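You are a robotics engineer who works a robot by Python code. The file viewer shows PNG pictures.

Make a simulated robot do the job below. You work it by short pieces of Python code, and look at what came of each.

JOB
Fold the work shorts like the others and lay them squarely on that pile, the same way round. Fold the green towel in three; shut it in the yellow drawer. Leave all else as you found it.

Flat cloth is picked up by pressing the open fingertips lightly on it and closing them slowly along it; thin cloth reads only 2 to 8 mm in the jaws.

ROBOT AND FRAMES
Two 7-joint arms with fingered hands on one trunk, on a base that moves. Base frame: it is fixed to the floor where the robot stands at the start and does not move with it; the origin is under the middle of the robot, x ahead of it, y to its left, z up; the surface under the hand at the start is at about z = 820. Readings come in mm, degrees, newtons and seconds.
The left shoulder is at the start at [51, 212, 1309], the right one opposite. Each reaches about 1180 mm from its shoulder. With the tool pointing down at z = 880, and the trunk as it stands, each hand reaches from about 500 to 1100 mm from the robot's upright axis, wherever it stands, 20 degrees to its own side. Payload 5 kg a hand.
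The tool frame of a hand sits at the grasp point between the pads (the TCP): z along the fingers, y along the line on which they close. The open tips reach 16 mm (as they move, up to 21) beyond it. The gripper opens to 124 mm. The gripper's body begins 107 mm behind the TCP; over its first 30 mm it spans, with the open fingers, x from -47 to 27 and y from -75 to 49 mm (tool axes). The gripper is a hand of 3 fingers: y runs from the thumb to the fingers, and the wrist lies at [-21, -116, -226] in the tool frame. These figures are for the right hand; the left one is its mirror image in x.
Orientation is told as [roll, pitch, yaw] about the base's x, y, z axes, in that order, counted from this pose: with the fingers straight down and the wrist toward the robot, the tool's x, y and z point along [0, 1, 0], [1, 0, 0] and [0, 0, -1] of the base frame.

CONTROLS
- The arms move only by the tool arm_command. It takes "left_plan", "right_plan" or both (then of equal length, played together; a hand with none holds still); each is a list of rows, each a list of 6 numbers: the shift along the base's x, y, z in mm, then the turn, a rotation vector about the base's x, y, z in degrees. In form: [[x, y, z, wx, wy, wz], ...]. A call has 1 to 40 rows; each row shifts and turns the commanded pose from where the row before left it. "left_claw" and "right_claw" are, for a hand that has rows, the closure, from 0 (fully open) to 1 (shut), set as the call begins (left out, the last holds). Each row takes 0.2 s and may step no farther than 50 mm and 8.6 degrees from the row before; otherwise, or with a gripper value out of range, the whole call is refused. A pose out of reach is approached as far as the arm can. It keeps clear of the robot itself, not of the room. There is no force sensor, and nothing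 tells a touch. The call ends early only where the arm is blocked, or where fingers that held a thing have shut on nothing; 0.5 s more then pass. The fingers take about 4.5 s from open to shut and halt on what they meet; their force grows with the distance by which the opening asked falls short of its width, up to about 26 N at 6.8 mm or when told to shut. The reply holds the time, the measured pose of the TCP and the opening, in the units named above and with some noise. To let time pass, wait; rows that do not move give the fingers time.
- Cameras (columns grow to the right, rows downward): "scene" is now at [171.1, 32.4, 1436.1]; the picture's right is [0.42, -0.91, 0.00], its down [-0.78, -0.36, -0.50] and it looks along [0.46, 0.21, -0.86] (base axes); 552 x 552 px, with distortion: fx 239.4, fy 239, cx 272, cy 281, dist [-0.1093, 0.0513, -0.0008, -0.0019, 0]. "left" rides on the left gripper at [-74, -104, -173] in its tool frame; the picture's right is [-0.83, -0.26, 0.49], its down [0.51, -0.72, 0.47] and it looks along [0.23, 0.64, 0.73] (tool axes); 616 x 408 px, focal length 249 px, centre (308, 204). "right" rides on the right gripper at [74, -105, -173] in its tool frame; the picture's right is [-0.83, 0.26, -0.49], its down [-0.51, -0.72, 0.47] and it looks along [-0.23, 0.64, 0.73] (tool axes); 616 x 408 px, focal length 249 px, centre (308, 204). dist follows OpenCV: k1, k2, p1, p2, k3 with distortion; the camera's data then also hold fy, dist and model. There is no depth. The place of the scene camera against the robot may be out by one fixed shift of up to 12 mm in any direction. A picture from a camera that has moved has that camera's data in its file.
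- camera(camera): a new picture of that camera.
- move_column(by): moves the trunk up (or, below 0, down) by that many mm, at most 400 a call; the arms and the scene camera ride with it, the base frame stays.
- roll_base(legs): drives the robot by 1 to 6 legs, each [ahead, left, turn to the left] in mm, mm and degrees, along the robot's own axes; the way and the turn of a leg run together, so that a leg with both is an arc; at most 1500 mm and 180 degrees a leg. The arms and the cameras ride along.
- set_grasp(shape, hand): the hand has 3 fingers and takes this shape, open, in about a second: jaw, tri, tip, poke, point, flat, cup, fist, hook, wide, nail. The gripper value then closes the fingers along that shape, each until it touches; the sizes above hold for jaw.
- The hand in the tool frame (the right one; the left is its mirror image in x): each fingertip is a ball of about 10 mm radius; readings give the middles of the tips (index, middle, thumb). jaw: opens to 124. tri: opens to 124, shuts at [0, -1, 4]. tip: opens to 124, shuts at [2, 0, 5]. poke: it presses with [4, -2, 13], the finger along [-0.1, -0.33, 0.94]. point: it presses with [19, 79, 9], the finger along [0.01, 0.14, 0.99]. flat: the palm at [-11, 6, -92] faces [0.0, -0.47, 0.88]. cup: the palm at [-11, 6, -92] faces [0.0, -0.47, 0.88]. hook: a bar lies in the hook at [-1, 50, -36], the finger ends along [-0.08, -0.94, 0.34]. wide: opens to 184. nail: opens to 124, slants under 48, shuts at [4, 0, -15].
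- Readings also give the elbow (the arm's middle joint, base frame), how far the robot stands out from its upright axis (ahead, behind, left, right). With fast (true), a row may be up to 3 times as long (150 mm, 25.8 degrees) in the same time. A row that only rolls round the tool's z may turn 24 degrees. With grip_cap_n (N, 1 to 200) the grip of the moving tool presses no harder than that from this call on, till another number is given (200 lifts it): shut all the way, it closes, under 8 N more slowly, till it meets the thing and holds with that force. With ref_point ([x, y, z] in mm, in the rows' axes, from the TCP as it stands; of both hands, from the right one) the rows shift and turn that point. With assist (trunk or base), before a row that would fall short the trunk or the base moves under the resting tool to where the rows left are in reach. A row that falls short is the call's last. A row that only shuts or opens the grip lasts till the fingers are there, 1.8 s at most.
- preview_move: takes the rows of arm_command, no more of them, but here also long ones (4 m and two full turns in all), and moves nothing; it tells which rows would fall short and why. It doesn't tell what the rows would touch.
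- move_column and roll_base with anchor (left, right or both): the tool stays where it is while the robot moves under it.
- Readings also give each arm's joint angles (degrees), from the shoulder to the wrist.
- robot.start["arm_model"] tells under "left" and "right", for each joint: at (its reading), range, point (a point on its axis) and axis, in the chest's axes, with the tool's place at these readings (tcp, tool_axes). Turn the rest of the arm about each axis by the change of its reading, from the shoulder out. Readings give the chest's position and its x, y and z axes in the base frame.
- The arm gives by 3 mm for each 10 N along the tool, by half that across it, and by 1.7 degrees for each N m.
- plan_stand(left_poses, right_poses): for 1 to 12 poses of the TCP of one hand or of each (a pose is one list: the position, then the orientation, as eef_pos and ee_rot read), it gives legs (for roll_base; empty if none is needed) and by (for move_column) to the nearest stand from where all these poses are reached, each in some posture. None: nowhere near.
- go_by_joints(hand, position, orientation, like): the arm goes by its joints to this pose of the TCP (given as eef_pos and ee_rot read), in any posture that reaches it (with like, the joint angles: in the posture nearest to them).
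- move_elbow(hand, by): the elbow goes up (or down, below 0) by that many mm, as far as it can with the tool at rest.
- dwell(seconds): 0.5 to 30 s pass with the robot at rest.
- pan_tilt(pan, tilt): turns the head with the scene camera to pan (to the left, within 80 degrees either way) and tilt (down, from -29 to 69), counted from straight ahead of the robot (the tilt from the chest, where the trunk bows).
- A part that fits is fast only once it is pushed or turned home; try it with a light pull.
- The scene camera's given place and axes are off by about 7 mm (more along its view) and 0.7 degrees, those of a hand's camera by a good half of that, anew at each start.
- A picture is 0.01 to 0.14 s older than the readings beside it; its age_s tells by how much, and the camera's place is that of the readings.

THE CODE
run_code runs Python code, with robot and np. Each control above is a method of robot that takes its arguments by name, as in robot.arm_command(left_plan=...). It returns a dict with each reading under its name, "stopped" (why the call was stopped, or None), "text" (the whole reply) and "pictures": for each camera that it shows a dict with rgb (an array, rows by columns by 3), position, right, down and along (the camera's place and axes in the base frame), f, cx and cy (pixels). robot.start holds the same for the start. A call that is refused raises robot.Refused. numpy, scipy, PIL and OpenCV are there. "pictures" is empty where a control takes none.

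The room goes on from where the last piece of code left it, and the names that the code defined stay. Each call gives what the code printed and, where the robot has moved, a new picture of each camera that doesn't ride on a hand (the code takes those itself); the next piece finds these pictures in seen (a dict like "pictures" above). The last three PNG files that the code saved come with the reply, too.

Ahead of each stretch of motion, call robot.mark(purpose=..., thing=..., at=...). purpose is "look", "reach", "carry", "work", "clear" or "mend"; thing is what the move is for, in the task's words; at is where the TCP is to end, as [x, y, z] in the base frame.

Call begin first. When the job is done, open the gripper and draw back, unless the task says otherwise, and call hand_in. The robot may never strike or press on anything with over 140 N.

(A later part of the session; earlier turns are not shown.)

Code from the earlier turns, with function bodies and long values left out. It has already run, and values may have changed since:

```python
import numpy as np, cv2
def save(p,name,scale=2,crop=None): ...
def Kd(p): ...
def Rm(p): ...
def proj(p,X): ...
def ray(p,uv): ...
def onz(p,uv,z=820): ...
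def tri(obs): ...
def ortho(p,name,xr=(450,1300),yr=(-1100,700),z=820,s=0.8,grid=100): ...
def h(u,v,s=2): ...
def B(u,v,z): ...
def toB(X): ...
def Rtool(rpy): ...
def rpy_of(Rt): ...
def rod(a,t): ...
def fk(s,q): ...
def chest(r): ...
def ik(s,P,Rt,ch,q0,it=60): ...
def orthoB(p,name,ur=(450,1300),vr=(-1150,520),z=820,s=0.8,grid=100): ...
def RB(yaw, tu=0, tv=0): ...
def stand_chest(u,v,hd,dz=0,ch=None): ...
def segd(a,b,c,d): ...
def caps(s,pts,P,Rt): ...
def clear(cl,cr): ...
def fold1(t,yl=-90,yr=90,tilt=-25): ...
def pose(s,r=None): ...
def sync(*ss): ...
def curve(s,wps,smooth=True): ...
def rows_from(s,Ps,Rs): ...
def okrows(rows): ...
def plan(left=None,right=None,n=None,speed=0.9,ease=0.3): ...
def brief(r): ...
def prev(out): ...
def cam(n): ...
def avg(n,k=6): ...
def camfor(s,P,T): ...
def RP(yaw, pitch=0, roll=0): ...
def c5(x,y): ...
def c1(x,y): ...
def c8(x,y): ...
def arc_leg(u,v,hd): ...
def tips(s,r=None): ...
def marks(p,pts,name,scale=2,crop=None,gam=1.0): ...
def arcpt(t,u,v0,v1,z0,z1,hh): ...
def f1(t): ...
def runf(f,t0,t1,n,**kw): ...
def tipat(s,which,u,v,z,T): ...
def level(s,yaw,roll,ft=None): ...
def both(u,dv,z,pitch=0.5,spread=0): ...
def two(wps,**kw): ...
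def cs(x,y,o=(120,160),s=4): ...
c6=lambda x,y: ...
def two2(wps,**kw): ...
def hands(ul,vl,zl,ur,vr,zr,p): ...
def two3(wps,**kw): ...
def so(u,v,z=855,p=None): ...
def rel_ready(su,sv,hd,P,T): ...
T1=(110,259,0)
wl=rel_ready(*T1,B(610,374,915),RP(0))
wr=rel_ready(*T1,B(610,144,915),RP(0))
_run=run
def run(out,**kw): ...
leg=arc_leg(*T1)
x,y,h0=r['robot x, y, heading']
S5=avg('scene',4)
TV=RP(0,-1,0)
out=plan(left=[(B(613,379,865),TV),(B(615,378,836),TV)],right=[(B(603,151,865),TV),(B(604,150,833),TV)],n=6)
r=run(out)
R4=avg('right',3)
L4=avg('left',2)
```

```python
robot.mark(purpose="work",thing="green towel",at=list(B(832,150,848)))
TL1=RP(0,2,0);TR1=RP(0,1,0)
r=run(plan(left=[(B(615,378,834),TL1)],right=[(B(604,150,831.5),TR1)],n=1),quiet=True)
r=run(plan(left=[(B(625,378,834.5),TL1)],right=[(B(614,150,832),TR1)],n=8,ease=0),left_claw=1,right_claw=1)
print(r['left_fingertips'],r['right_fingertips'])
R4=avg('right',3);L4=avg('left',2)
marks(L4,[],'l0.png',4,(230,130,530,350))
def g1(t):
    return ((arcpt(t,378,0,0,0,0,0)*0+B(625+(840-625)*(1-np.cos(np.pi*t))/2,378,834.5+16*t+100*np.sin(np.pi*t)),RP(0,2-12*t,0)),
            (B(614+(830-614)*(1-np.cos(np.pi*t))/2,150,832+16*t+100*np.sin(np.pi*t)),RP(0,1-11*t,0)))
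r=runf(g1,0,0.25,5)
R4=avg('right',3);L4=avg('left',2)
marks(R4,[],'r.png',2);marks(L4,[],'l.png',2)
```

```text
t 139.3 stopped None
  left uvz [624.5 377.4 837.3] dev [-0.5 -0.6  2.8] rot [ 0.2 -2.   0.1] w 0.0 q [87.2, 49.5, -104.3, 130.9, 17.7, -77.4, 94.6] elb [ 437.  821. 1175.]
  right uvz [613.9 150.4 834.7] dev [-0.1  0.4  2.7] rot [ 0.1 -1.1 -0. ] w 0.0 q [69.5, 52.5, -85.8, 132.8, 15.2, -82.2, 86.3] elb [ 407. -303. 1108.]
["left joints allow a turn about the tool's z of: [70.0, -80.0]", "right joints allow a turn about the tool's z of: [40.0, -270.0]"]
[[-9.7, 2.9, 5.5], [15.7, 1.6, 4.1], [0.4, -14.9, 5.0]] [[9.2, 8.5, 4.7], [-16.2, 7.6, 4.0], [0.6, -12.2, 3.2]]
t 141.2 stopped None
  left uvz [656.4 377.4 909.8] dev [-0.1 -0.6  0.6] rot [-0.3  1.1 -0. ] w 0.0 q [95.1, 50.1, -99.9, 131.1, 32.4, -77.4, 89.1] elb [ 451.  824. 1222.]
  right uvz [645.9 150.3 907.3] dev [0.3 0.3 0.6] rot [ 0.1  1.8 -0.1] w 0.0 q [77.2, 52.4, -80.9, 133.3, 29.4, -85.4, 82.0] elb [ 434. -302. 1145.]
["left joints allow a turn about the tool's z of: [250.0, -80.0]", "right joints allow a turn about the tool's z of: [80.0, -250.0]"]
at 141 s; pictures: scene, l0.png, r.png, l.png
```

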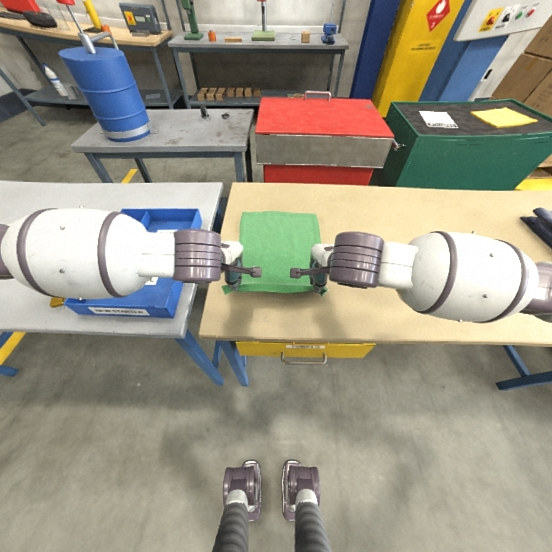

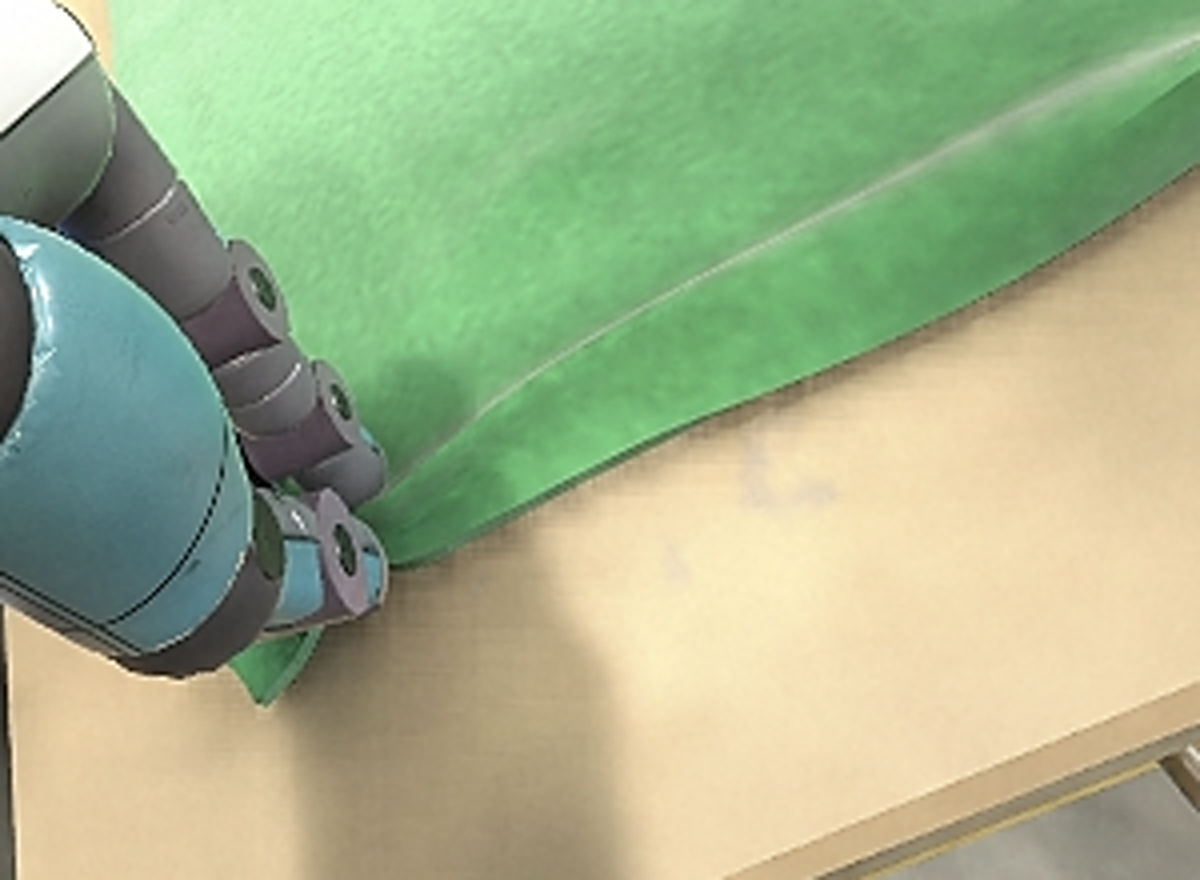

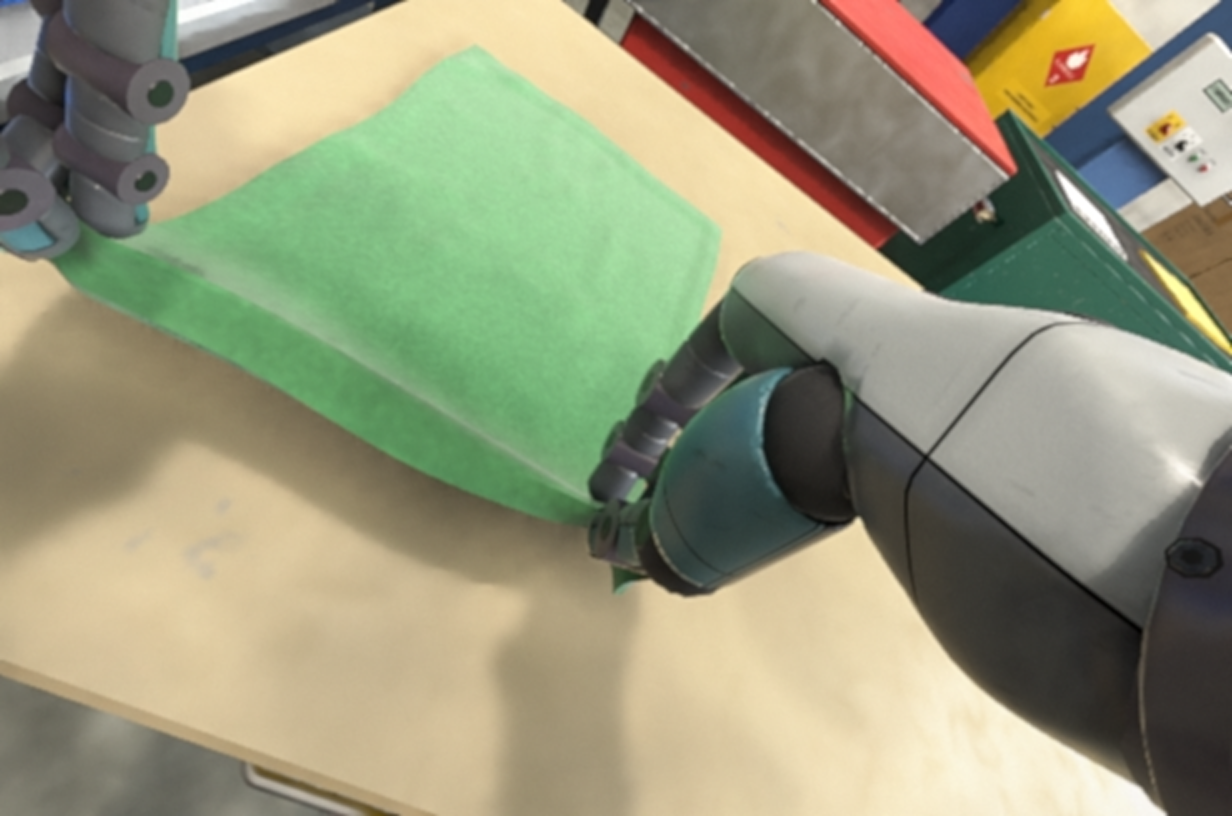

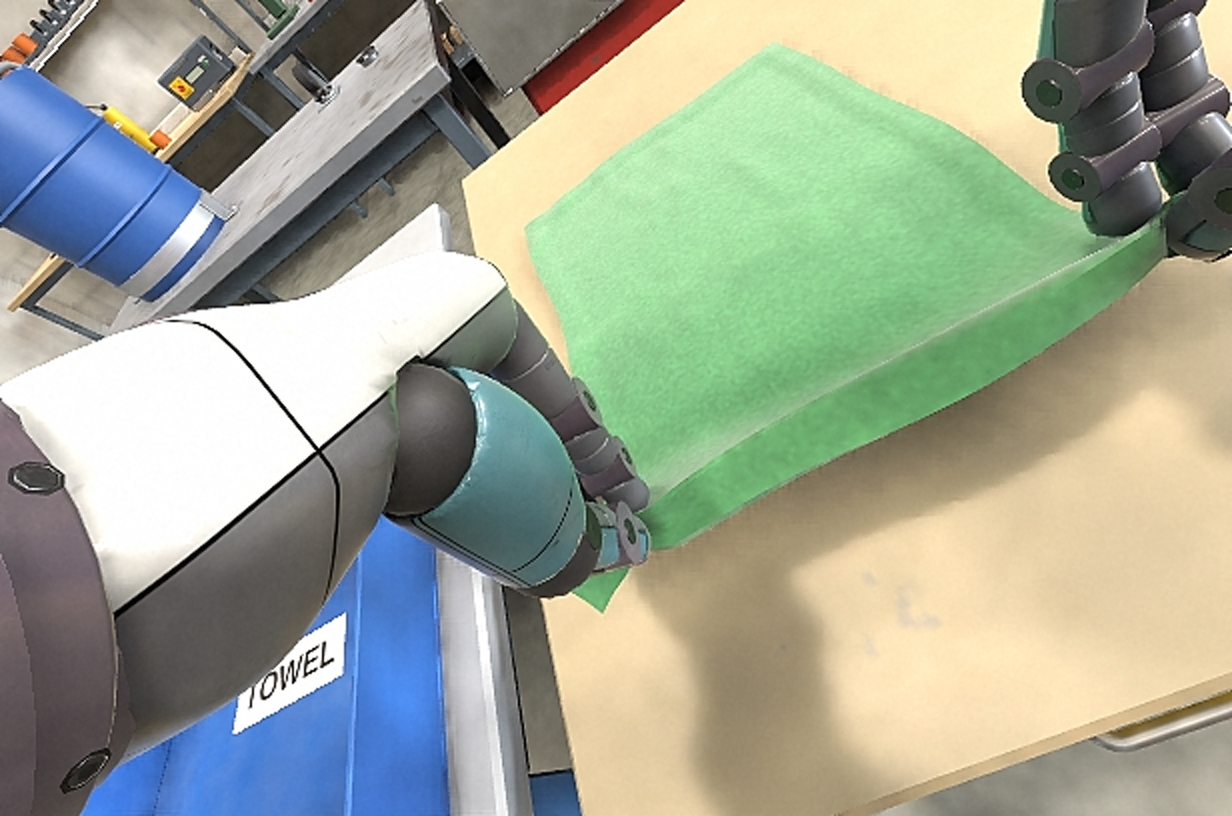

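```python
def g1(t):
    c=(1-np.cos(np.pi*t))/2;k=np.clip((t-0.25)/0.5,0,1)
    return ((B(625+(840-625)*c-10*k,378,834.5+16*t+100*np.sin(np.pi*t)),RP(0,2-12*t,0)),
            (B(614+(830-614)*c-10*k,150,832+16*t+100*np.sin(np.pi*t)),RP(0,1-11*t,0)))
r=runf(g1,0.25,0.92,11)
R4=avg('right',3);L4=avg('left',2);S5=avg('scene',4)
orthoB(S5,'s.png',ur=(620,1120),vr=(0,520),z=825,s=1.5,grid=50)
orthoB(L4,'l2.png',ur=(620,1120),vr=(0,520),z=828,s=1.5,grid=50);marks(L4,[],'l.png',2)
```

```text
t 144.1 stopped None
  left uvz [826.9 377.5 874.2] dev [ 0.3 -0.5  0.1] rot [ 0.   8.9 -0. ] w 0.0 q [97.7, 39.5, -97.9, 100.6, 50.5, -65.0, 70.7] elb [ 513.  758. 1224.]
  right uvz [816.2 150.2 872.5] dev [-0.4  0.2  0.9] rot [-0.2  9.2  0.1] w 0.0 q [82.5, 42.6, -78.6, 103.8, 43.9, -74.8, 64.9] elb [ 497. -240. 1145.]
["left joints allow a turn about the tool's z of: [210.0, -120.0]", "right joints allow a turn about the tool's z of: [120.0, -210.0]"]
at 144 s; pictures: scene, s.png, l2.png, l.png
```

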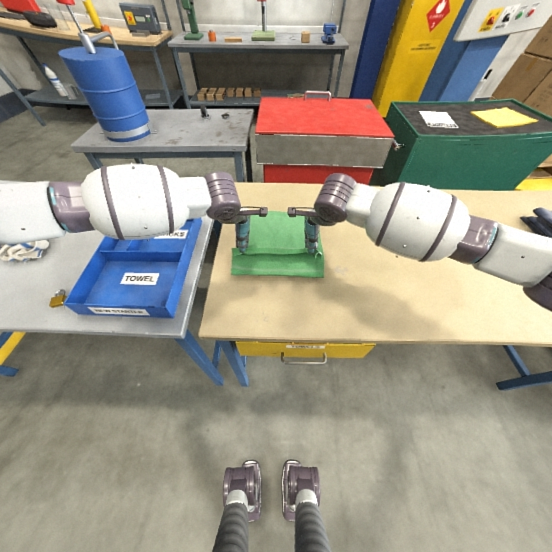

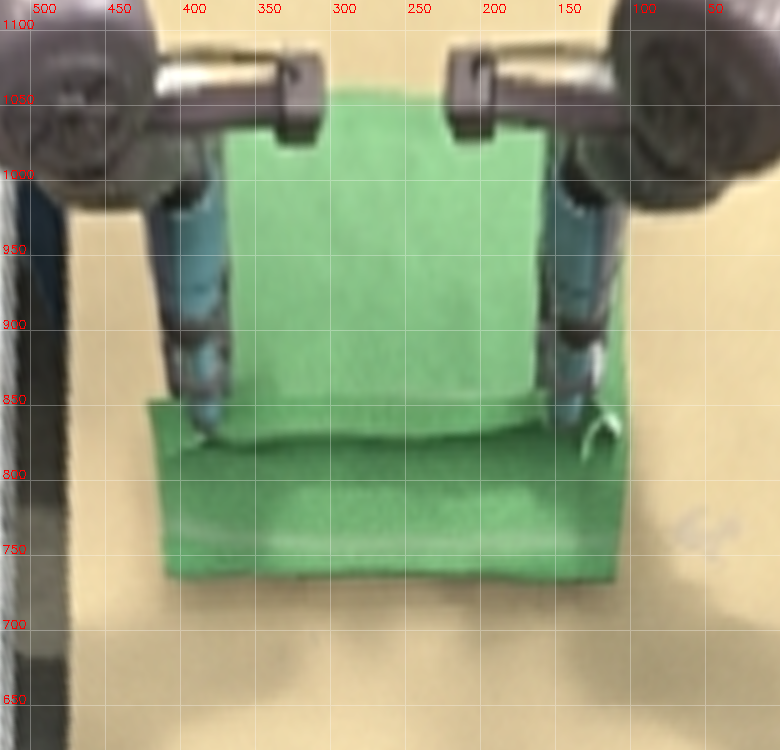

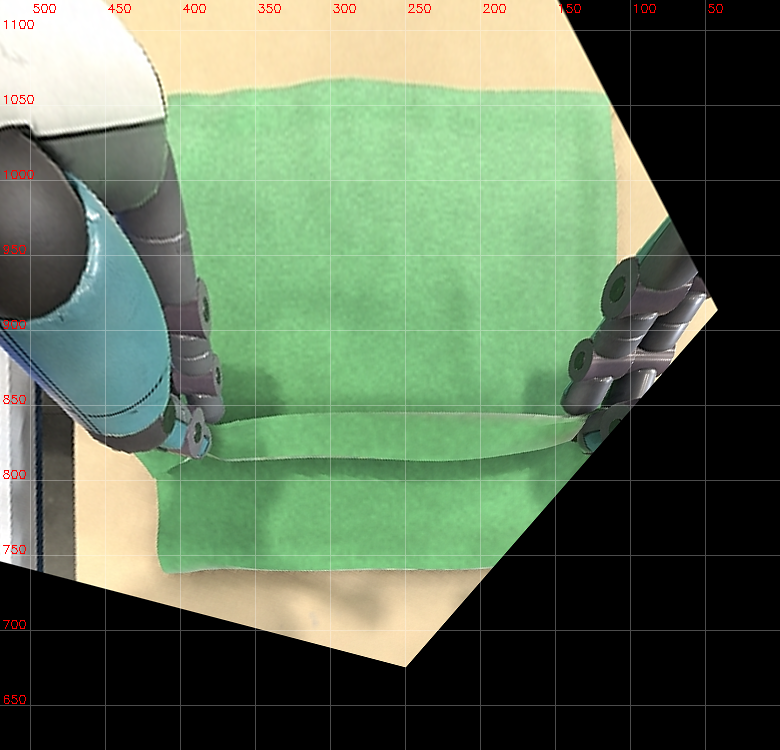

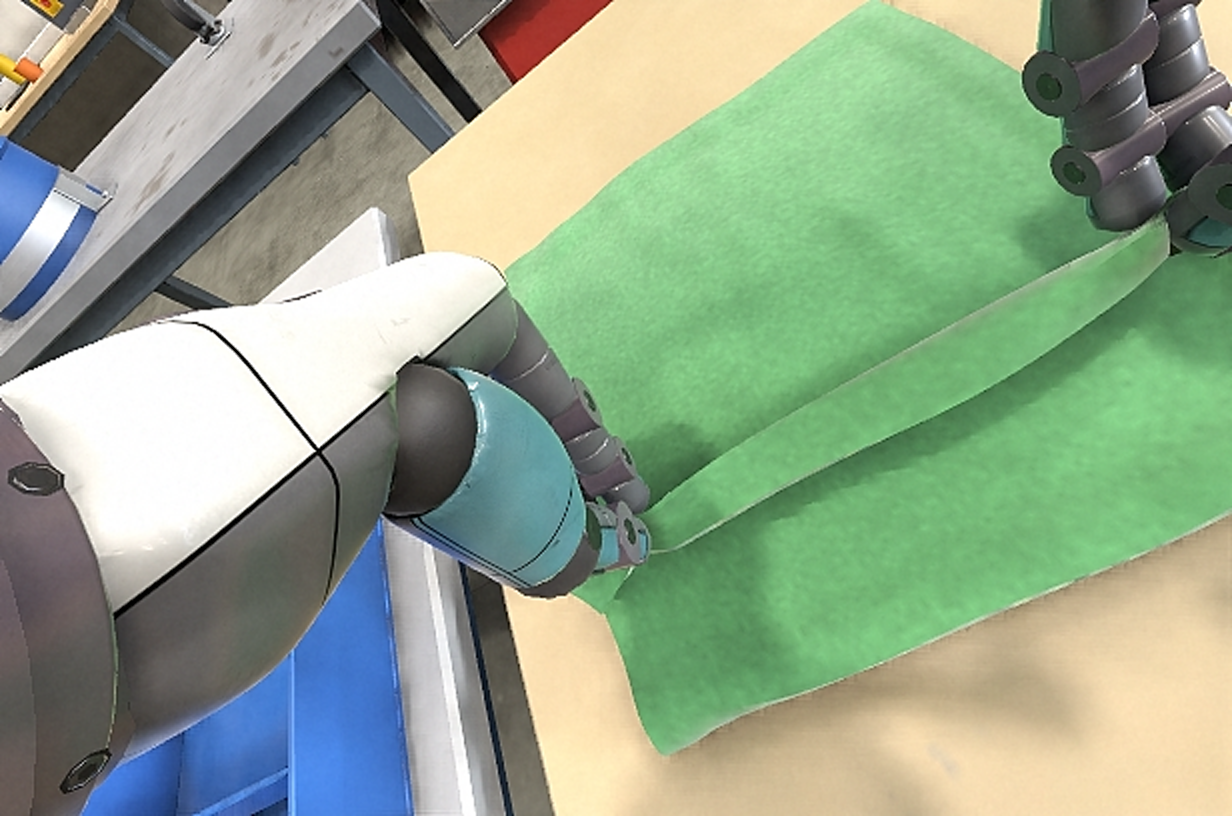

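```python
r=run(plan(left=[(B(838,378,853),RP(0,-8,0))],right=[(B(828,150,851),RP(0,-8,0))],n=3),quiet=True)
r=run(plan(left=[(B(862,378,850),RP(0,2,0)),(B(905,378,851),RP(0,10,0))],right=[(B(852,150,848),RP(0,2,0)),(B(895,150,849),RP(0,10,0))],n=9,ease=0),left_claw=0.72,right_claw=0.72)
R4=avg('right',3);L4=avg('left',2);S5=avg('scene',4)
orthoB(S5,'s.png',ur=(620,1120),vr=(0,520),z=825,s=1.5,grid=50)
marks(R4,[],'r.png',2);marks(L4,[],'l.png',2)
```

```text
t 148.3 stopped None
  left uvz [905.  376.8 850.5] dev [ 0.  -1.2 -0.5] rot [  0.2 -10.1  -0. ] w 34.7 q [91.8, 37.7, -97.0, 96.1, 24.5, -57.5, 81.4] elb [ 511.  745. 1184.]
  right uvz [895.3 148.8 848.4] dev [ 0.3 -1.2 -0.6] rot [  0.3 -10.   -0.1] w 35.8 q [77.8, 41.1, -78.9, 99.3, 20.3, -63.0, 72.7] elb [ 488. -231. 1114.]
["left joints allow a turn about the tool's z of: [50.0, -130.0]", "right joints allow a turn about the tool's z of: [120.0, -50.0]"]
at 148 s; pictures: scene, s.png, r.png, l.png
```

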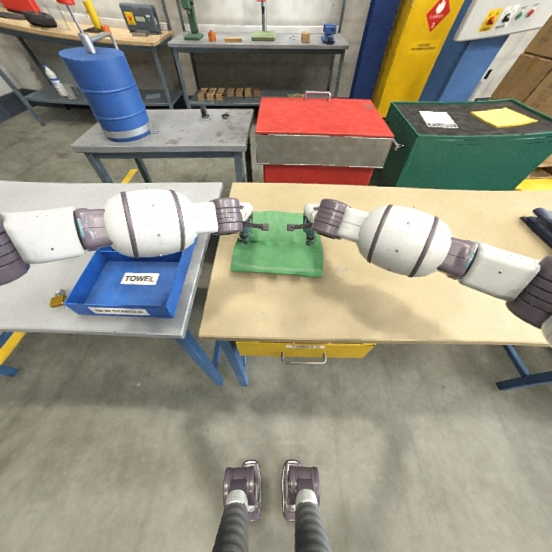

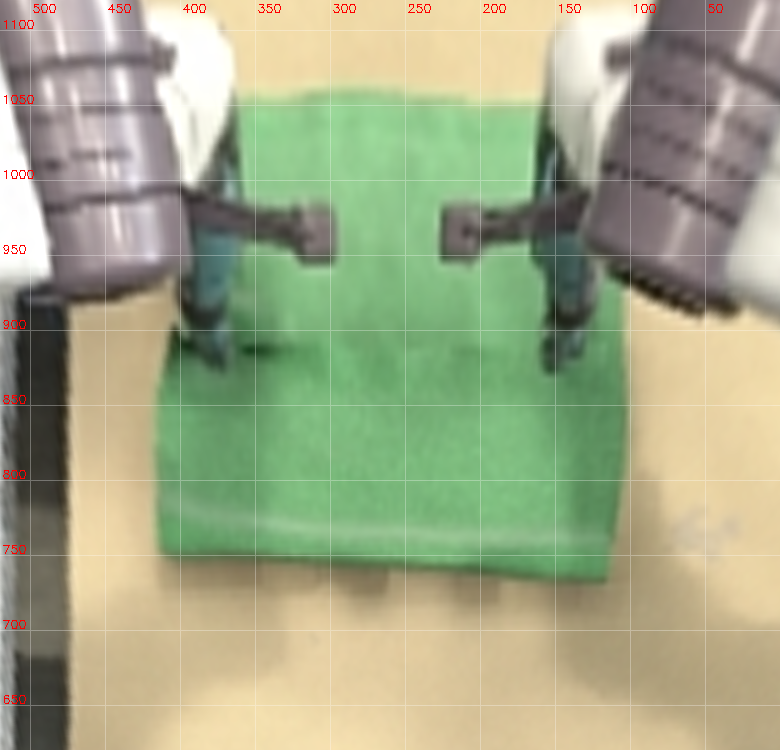

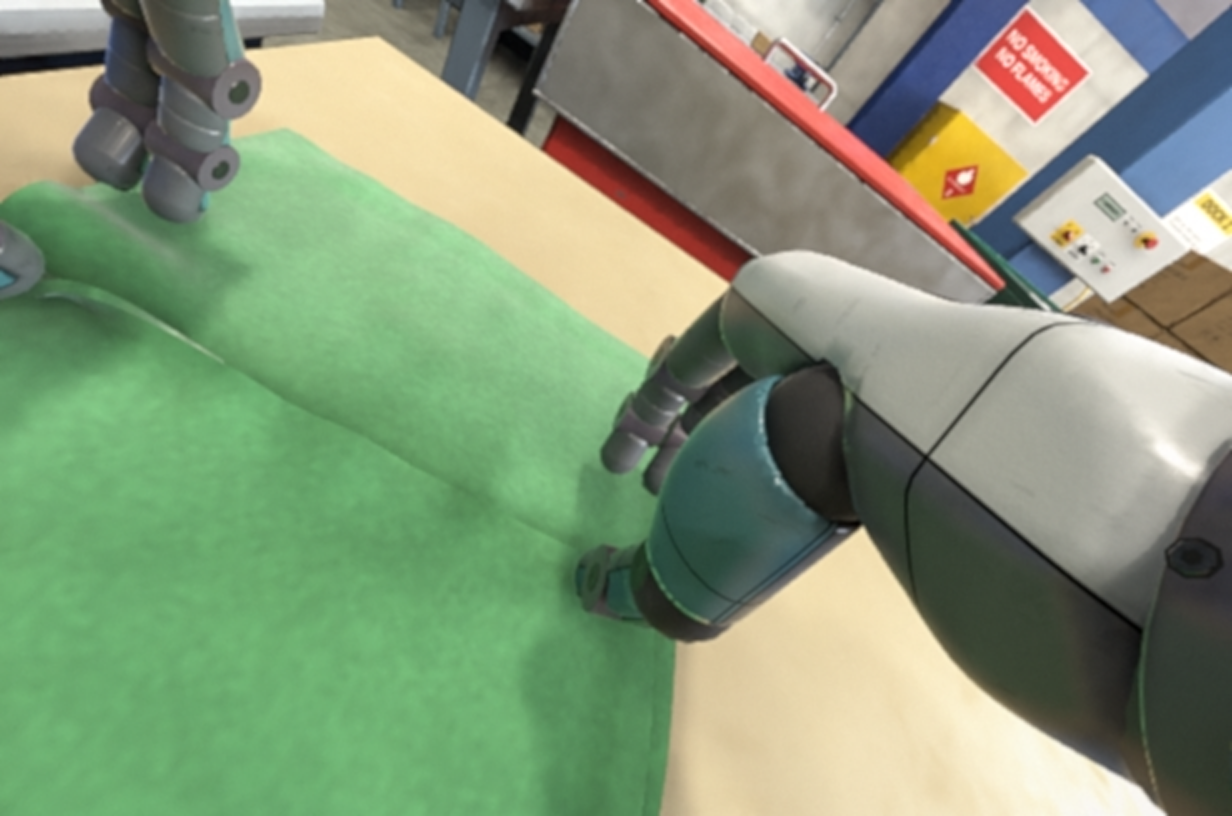

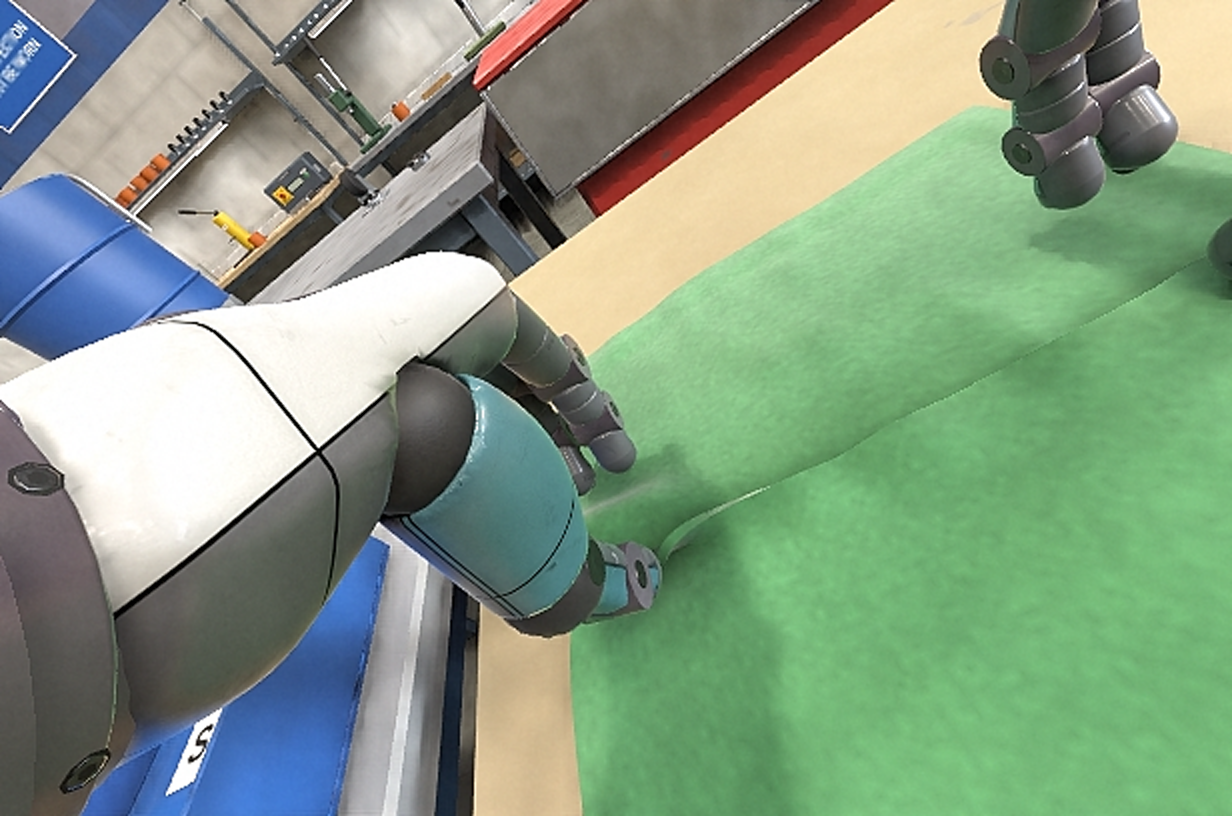

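```python
robot.mark(purpose="reach",thing="green towel",at=list(B(1030,146,833)))
r=run(plan(left=[(B(893,378,851),RP(0,10,0)),(B(900,378,880),RP(0,8,0)),(B(980,376,900),RP(0,4,0)),(B(1036,372,875),TL1)],
           right=[(B(897,150,853),RP(0,10,0)),(B(905,150,880),RP(0,8,0)),(B(975,148,900),RP(0,4,0)),(B(1028,146,873),TR1)],n=10))
R4=avg('right',3);L4=avg('left',2);S5=avg('scene',4)
orthoB(S5,'s.png',ur=(620,1120),vr=(0,520),z=825,s=1.5,grid=50)
orthoB(L4,'l.png',ur=(820,1120),vr=(50,500),z=823,s=2,grid=50);orthoB(R4,'r.png',ur=(820,1120),vr=(50,500),z=821,s=2,grid=50)
```

```text
t 151.4 stopped None
  left uvz [1036.   371.4  875.2] dev [-0.  -0.6  0.2] rot [-0.1 -1.9 -0. ] w 35.4 q [97.2, 24.9, -95.8, 67.0, 50.4, -49.6, 58.0] elb [ 572.  652. 1211.]
  right uvz [1028.7  144.9  872.8] dev [ 0.7 -1.1 -0.2] rot [ 0.  -1.  -0.1] w 35.8 q [87.0, 29.3, -77.6, 70.8, 42.0, -57.7, 51.9] elb [ 560. -144. 1151.]
["left joints allow a turn about the tool's z of: [80.0, -90.0]", "right joints allow a turn about the tool's z of: [100.0, -90.0]"]
at 151 s; pictures: scene, s.png, l.png, r.png
```

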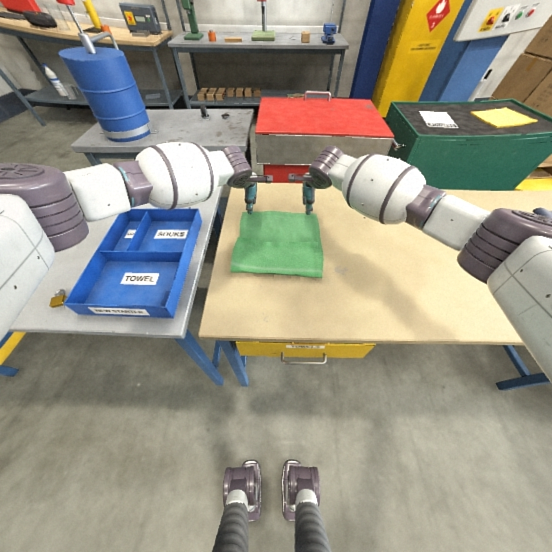

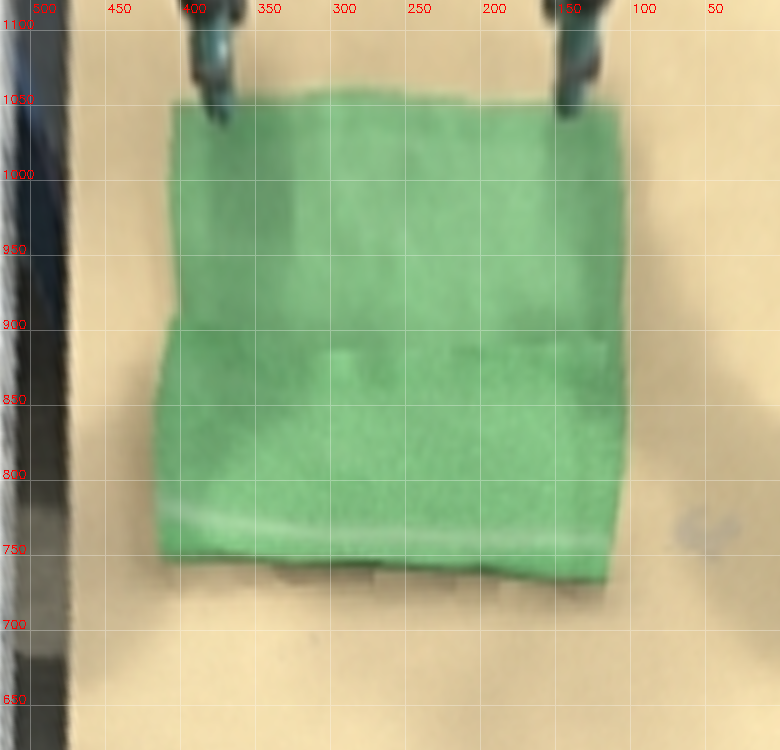

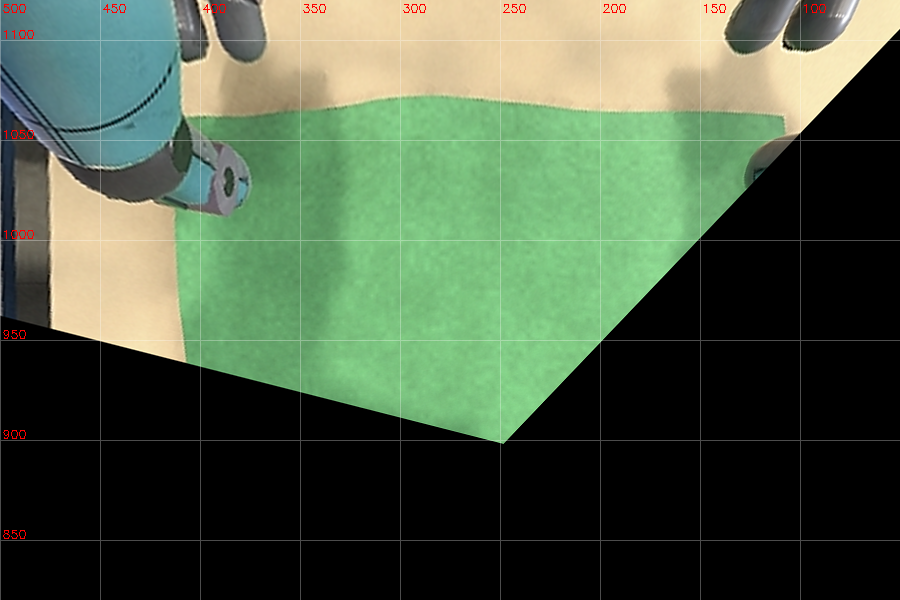

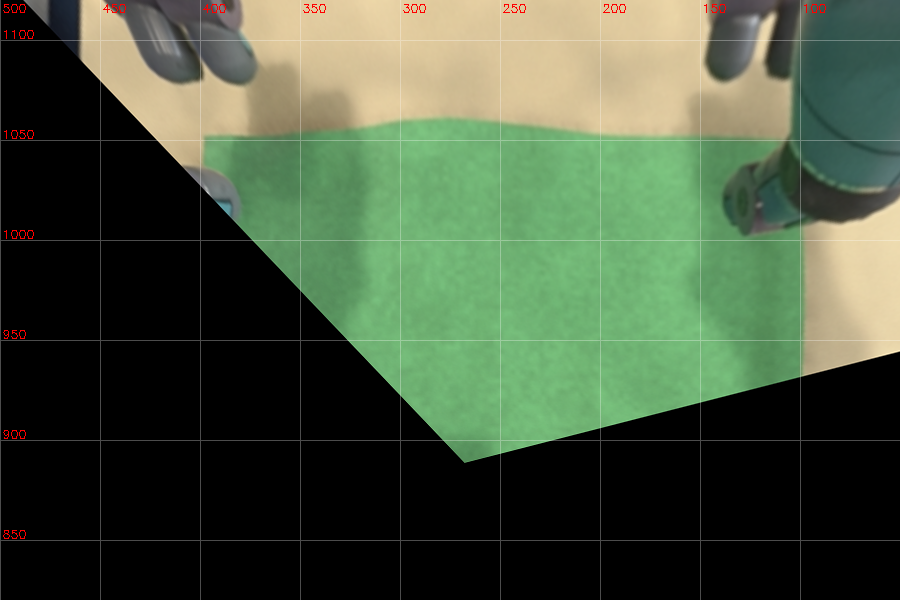

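```python
robot.mark(purpose="reach",thing="green towel",at=list(B(1030,139,831)))
r=run(plan(left=[(B(1041,373,834),TL1)],right=[(B(1030,139,830.5),TR1)],n=4))
print(toB(tips('left')),toB(tips('right')),r['left_fingertips'],r['right_fingertips'])
R4=avg('right',3);L4=avg('left',2)
marks(R4,[],'r.png',5,(200,170,400,350));marks(L4,[],'l.png',5,(230,170,430,350))
```

```text
t 152.7 stopped None
  left uvz [1040.1  371.6  838.6] dev [-0.9 -1.4  4.6] rot [-0.1 -1.7 -0.1] w 35.7 q [95.0, 22.9, -96.7, 62.6, 50.1, -46.5, 57.5] elb [ 574.  636. 1193.]
  right uvz [1030.1  139.2  833.5] dev [0.1 0.2 3. ] rot [ 0.1 -1.  -0. ] w 36.2 q [84.6, 28.2, -77.9, 67.3, 40.8, -54.2, 51.4] elb [ 557. -136. 1133.]
["left joints allow a turn about the tool's z of: [70.0, -80.0]", "right joints allow a turn about the tool's z of: [90.0, -80.0]"]
[[1066.7  364.   834.1]
 [1068.1  386.6  834.4]
 [1012.2  371.9  834.6]] [[1056.8  147.1  829.2]
 [1058.3  123.3  829.8]
 [1003.1  139.3  830.2]] [[-7.5, 26.5, 5.3], [15.1, 27.8, 5.0], [0.2, -28.0, 3.2]] [[7.9, 26.6, 4.8], [-15.9, 28.2, 4.2], [0.1, -27.0, 2.8]]
at 153 s; pictures: scene, r.png, l.png
```

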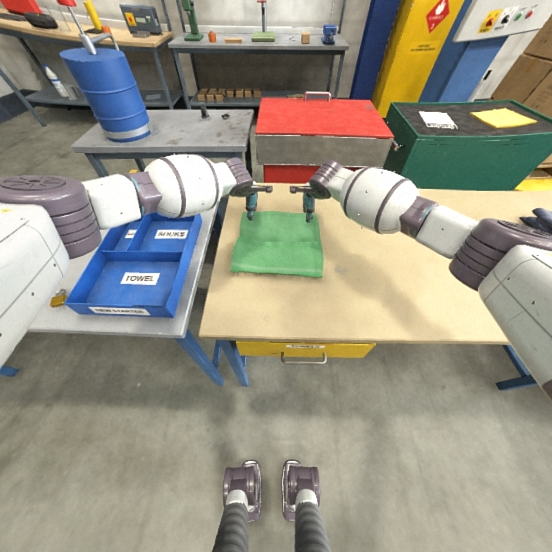

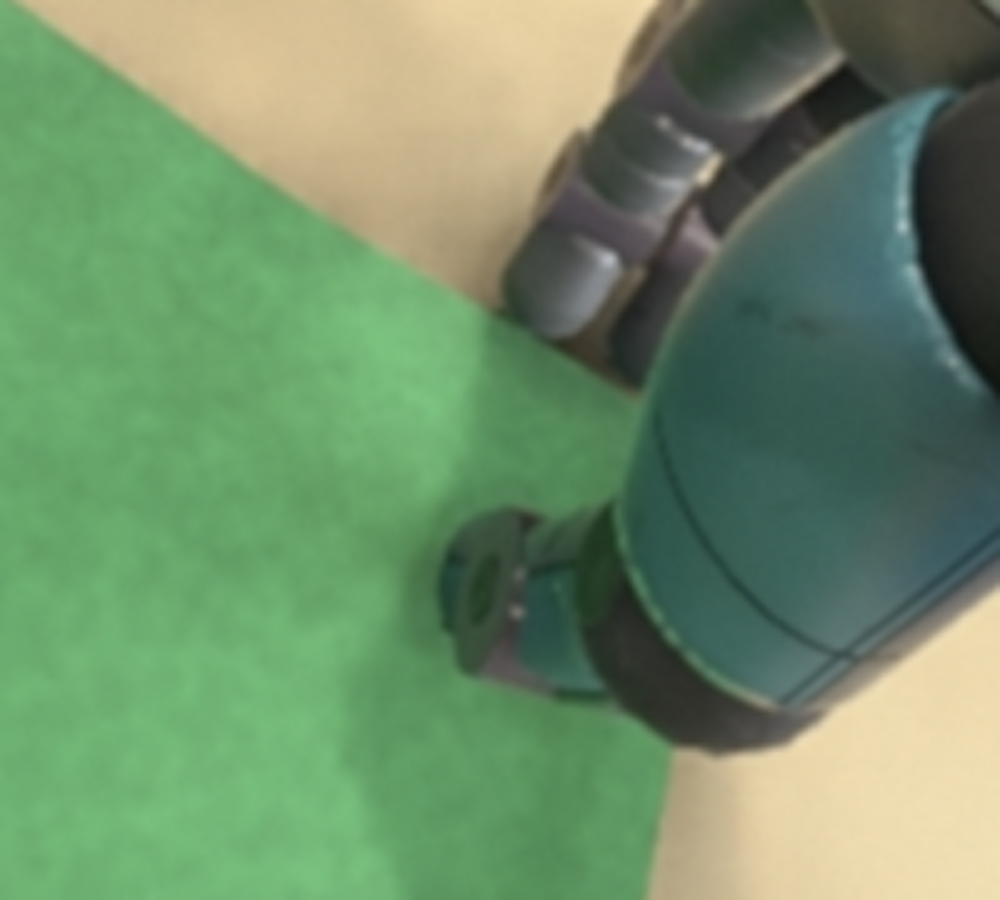

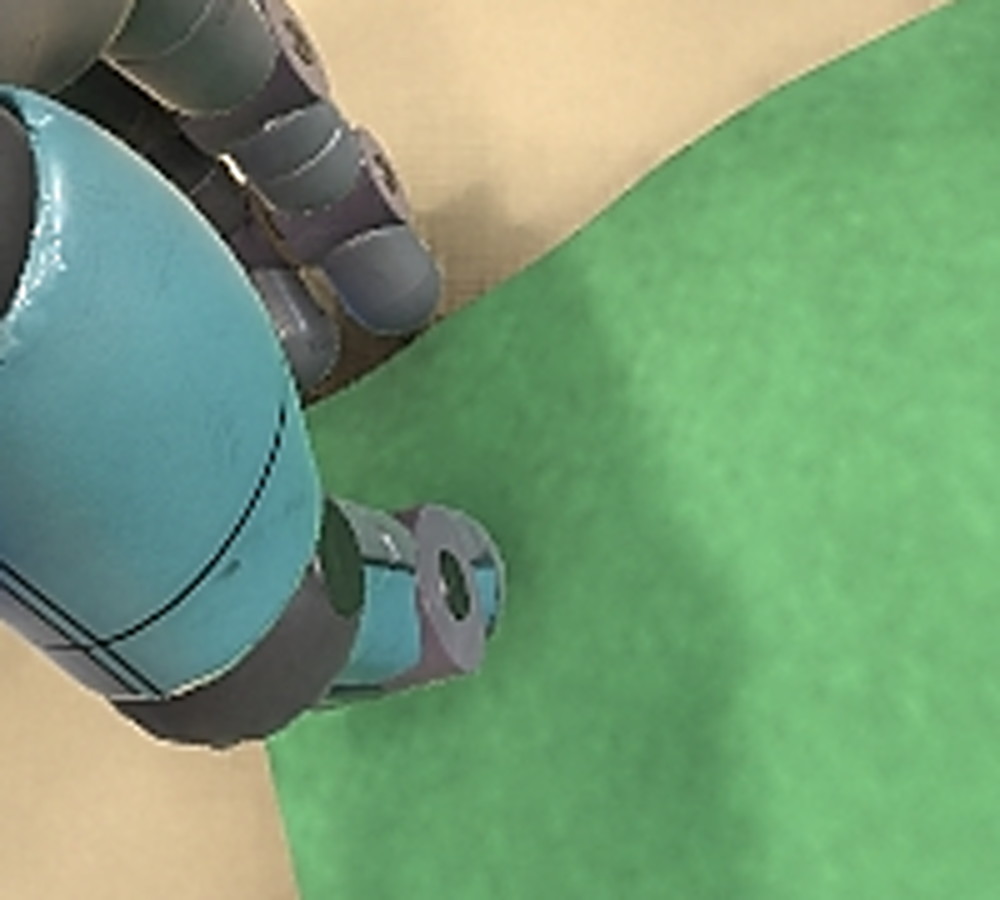

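```python
robot.mark(purpose="work",thing="green towel",at=list(B(810,141,858)))
r=run(plan(left=[(B(1030,373,835.5),TL1)],right=[(B(1019,139,830.5),TR1)],n=8,ease=0),left_claw=1,right_claw=1)
print(r['left_fingertips'],r['right_fingertips'])
def g2(t):
    c=(1-np.cos(np.pi*t))/2
    return ((B(1030+(824-1030)*c,373+3*c,835.5+24*t+92*np.sin(np.pi*t)),RP(0,2+6*t,0)),
            (B(1019+(812-1019)*c,139+3*c,831+25*t+92*np.sin(np.pi*t)),RP(0,1+7*t,0)))
r=runf(g2,0,0.22,4)
L4=avg('left',2);R4=avg('right',2)
def greenfrac(p,box):
    a=p['rgb'][box[1]:box[3],box[0]:box[2]].astype(int);return ((a[...,1]>a[...,0]+15)&(a[...,1]>a[...,2]+15)).mean()
marks(R4,[],'r.png',2);marks(L4,[],'l.png',2)
```

```text
t 154.9 stopped None
  left uvz [1029.4  372.5  839.3] dev [-0.6 -0.5  3.8] rot [-0.1 -1.9 -0.1] w 0.0 q [95.0, 24.3, -96.6, 65.7, 48.3, -47.4, 59.4] elb [ 570.  648. 1193.]
  right uvz [1019.2  139.9  833. ] dev [0.2 0.9 2.5] rot [ 0.1 -1.1  0.1] w 0.0 q [84.1, 29.3, -77.7, 70.0, 39.8, -55.2, 52.8] elb [ 552. -145. 1131.]
["left joints allow a turn about the tool's z of: [80.0, -90.0]", "right joints allow a turn about the tool's z of: [90.0, -90.0]"]
[[-9.7, 5.0, 6.2], [16.2, 2.2, 4.7], [-1.7, -15.0, 4.0]] [[8.8, 5.1, 4.6], [-15.1, 5.0, 4.6], [0.0, -14.0, 3.1]]
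t 157.0 stopped None
  left uvz [1005.6  373.1  899.4] dev [-0.8 -0.2 -0. ] rot [-0.1 -3.3 -0.2] w 0.0 q [98.8, 29.2, -96.2, 76.8, 46.6, -52.7, 63.6] elb [ 560.  685. 1225.]
  right uvz [995.1 139.3 896.1] dev [-0.1 -0.1  1. ] rot [ 0.2 -2.5 -0.1] w 0.0 q [86.9, 34.1, -77.5, 80.9, 39.4, -61.0, 56.6] elb [ 544. -181. 1156.]
["left joints allow a turn about the tool's z of: [100.0, -110.0]", "right joints allow a turn about the tool's z of: [120.0, -110.0]"]
at 157 s; pictures: scene, r.png, l.png
```

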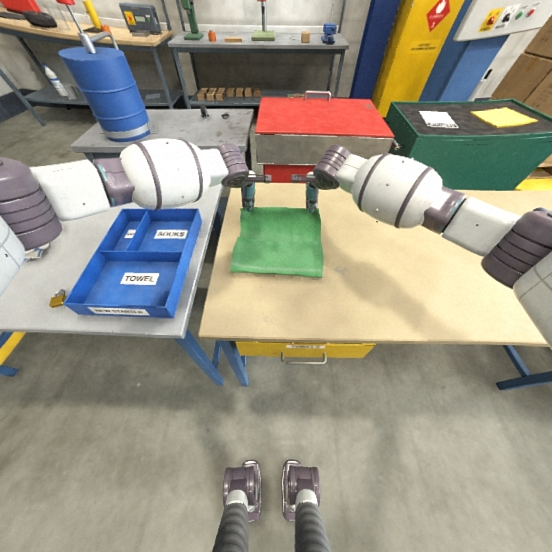

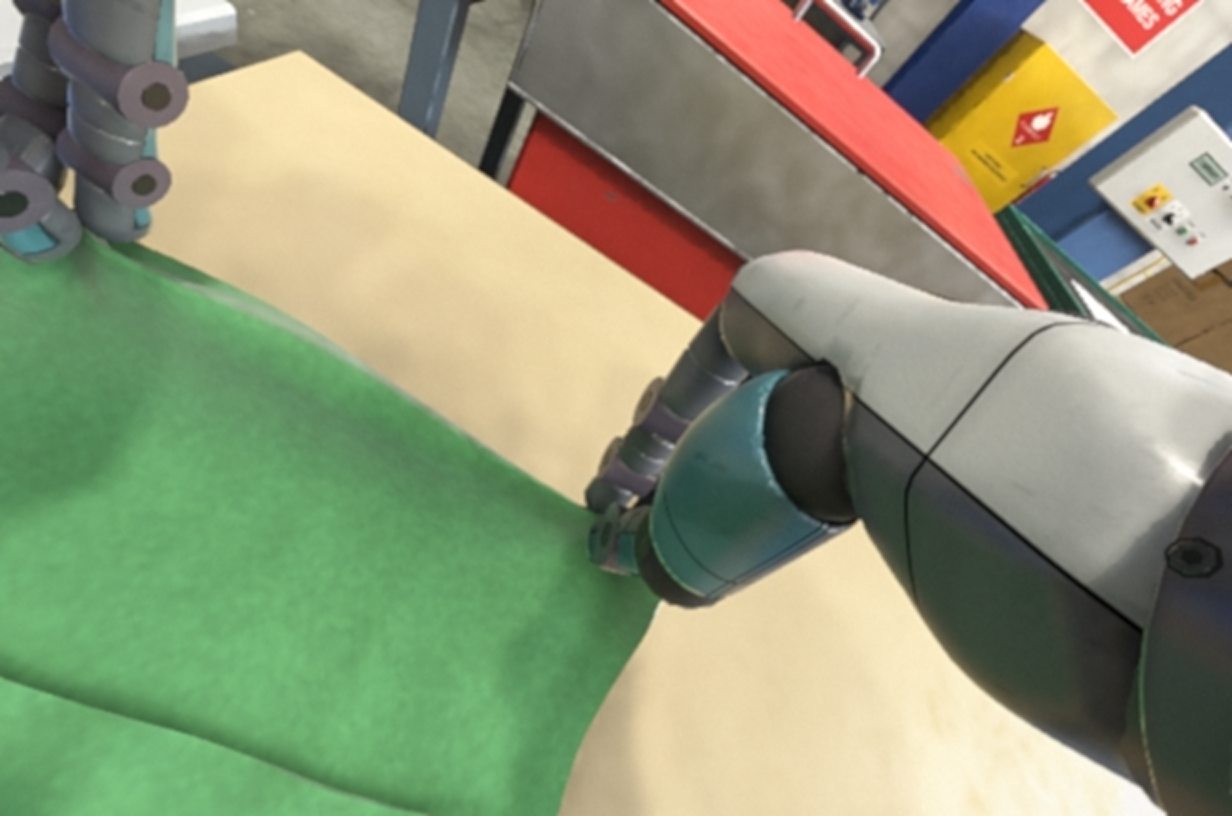

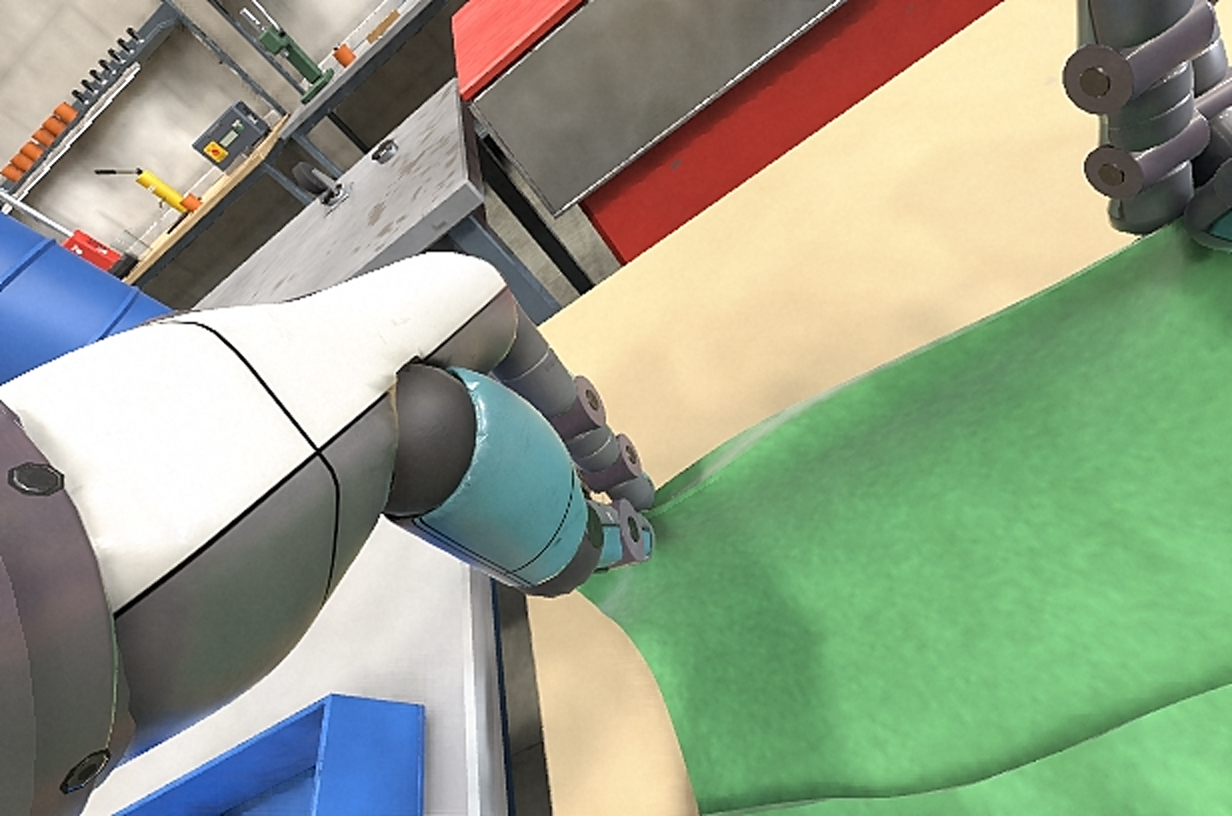

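```python
r=runf(g2,0.22,0.93,12)
R4=avg('right',3);L4=avg('left',2);S5=avg('scene',4)
orthoB(S5,'s.png',ur=(620,1020),vr=(0,520),z=830,s=1.8,grid=50)
orthoB(L4,'l2.png',ur=(620,1020),vr=(0,520),z=833,s=1.8,grid=50);marks(L4,[],'l.png',2)
```

```text
t 159.8 stopped None
  left uvz [825.9 375.2 878.3] dev [-0.6 -0.7  0.4] rot [-0.1 -7.5  0.1] w 0.0 q [93.9, 42.7, -98.6, 109.3, 26.1, -64.8, 84.5] elb [ 491.  779. 1204.]
  right uvz [814.3 142.  875.4] dev [-0.2  0.1  1.1] rot [ 0.1 -7.3  0.1] w 0.0 q [78.2, 46.9, -80.1, 112.5, 22.5, -70.4, 75.6] elb [ 464. -269. 1133.]
["left joints allow a turn about the tool's z of: [50.0, -110.0]", "right joints allow a turn about the tool's z of: [100.0, -230.0]"]
at 160 s; pictures: scene, s.png, l2.png, l.png
```

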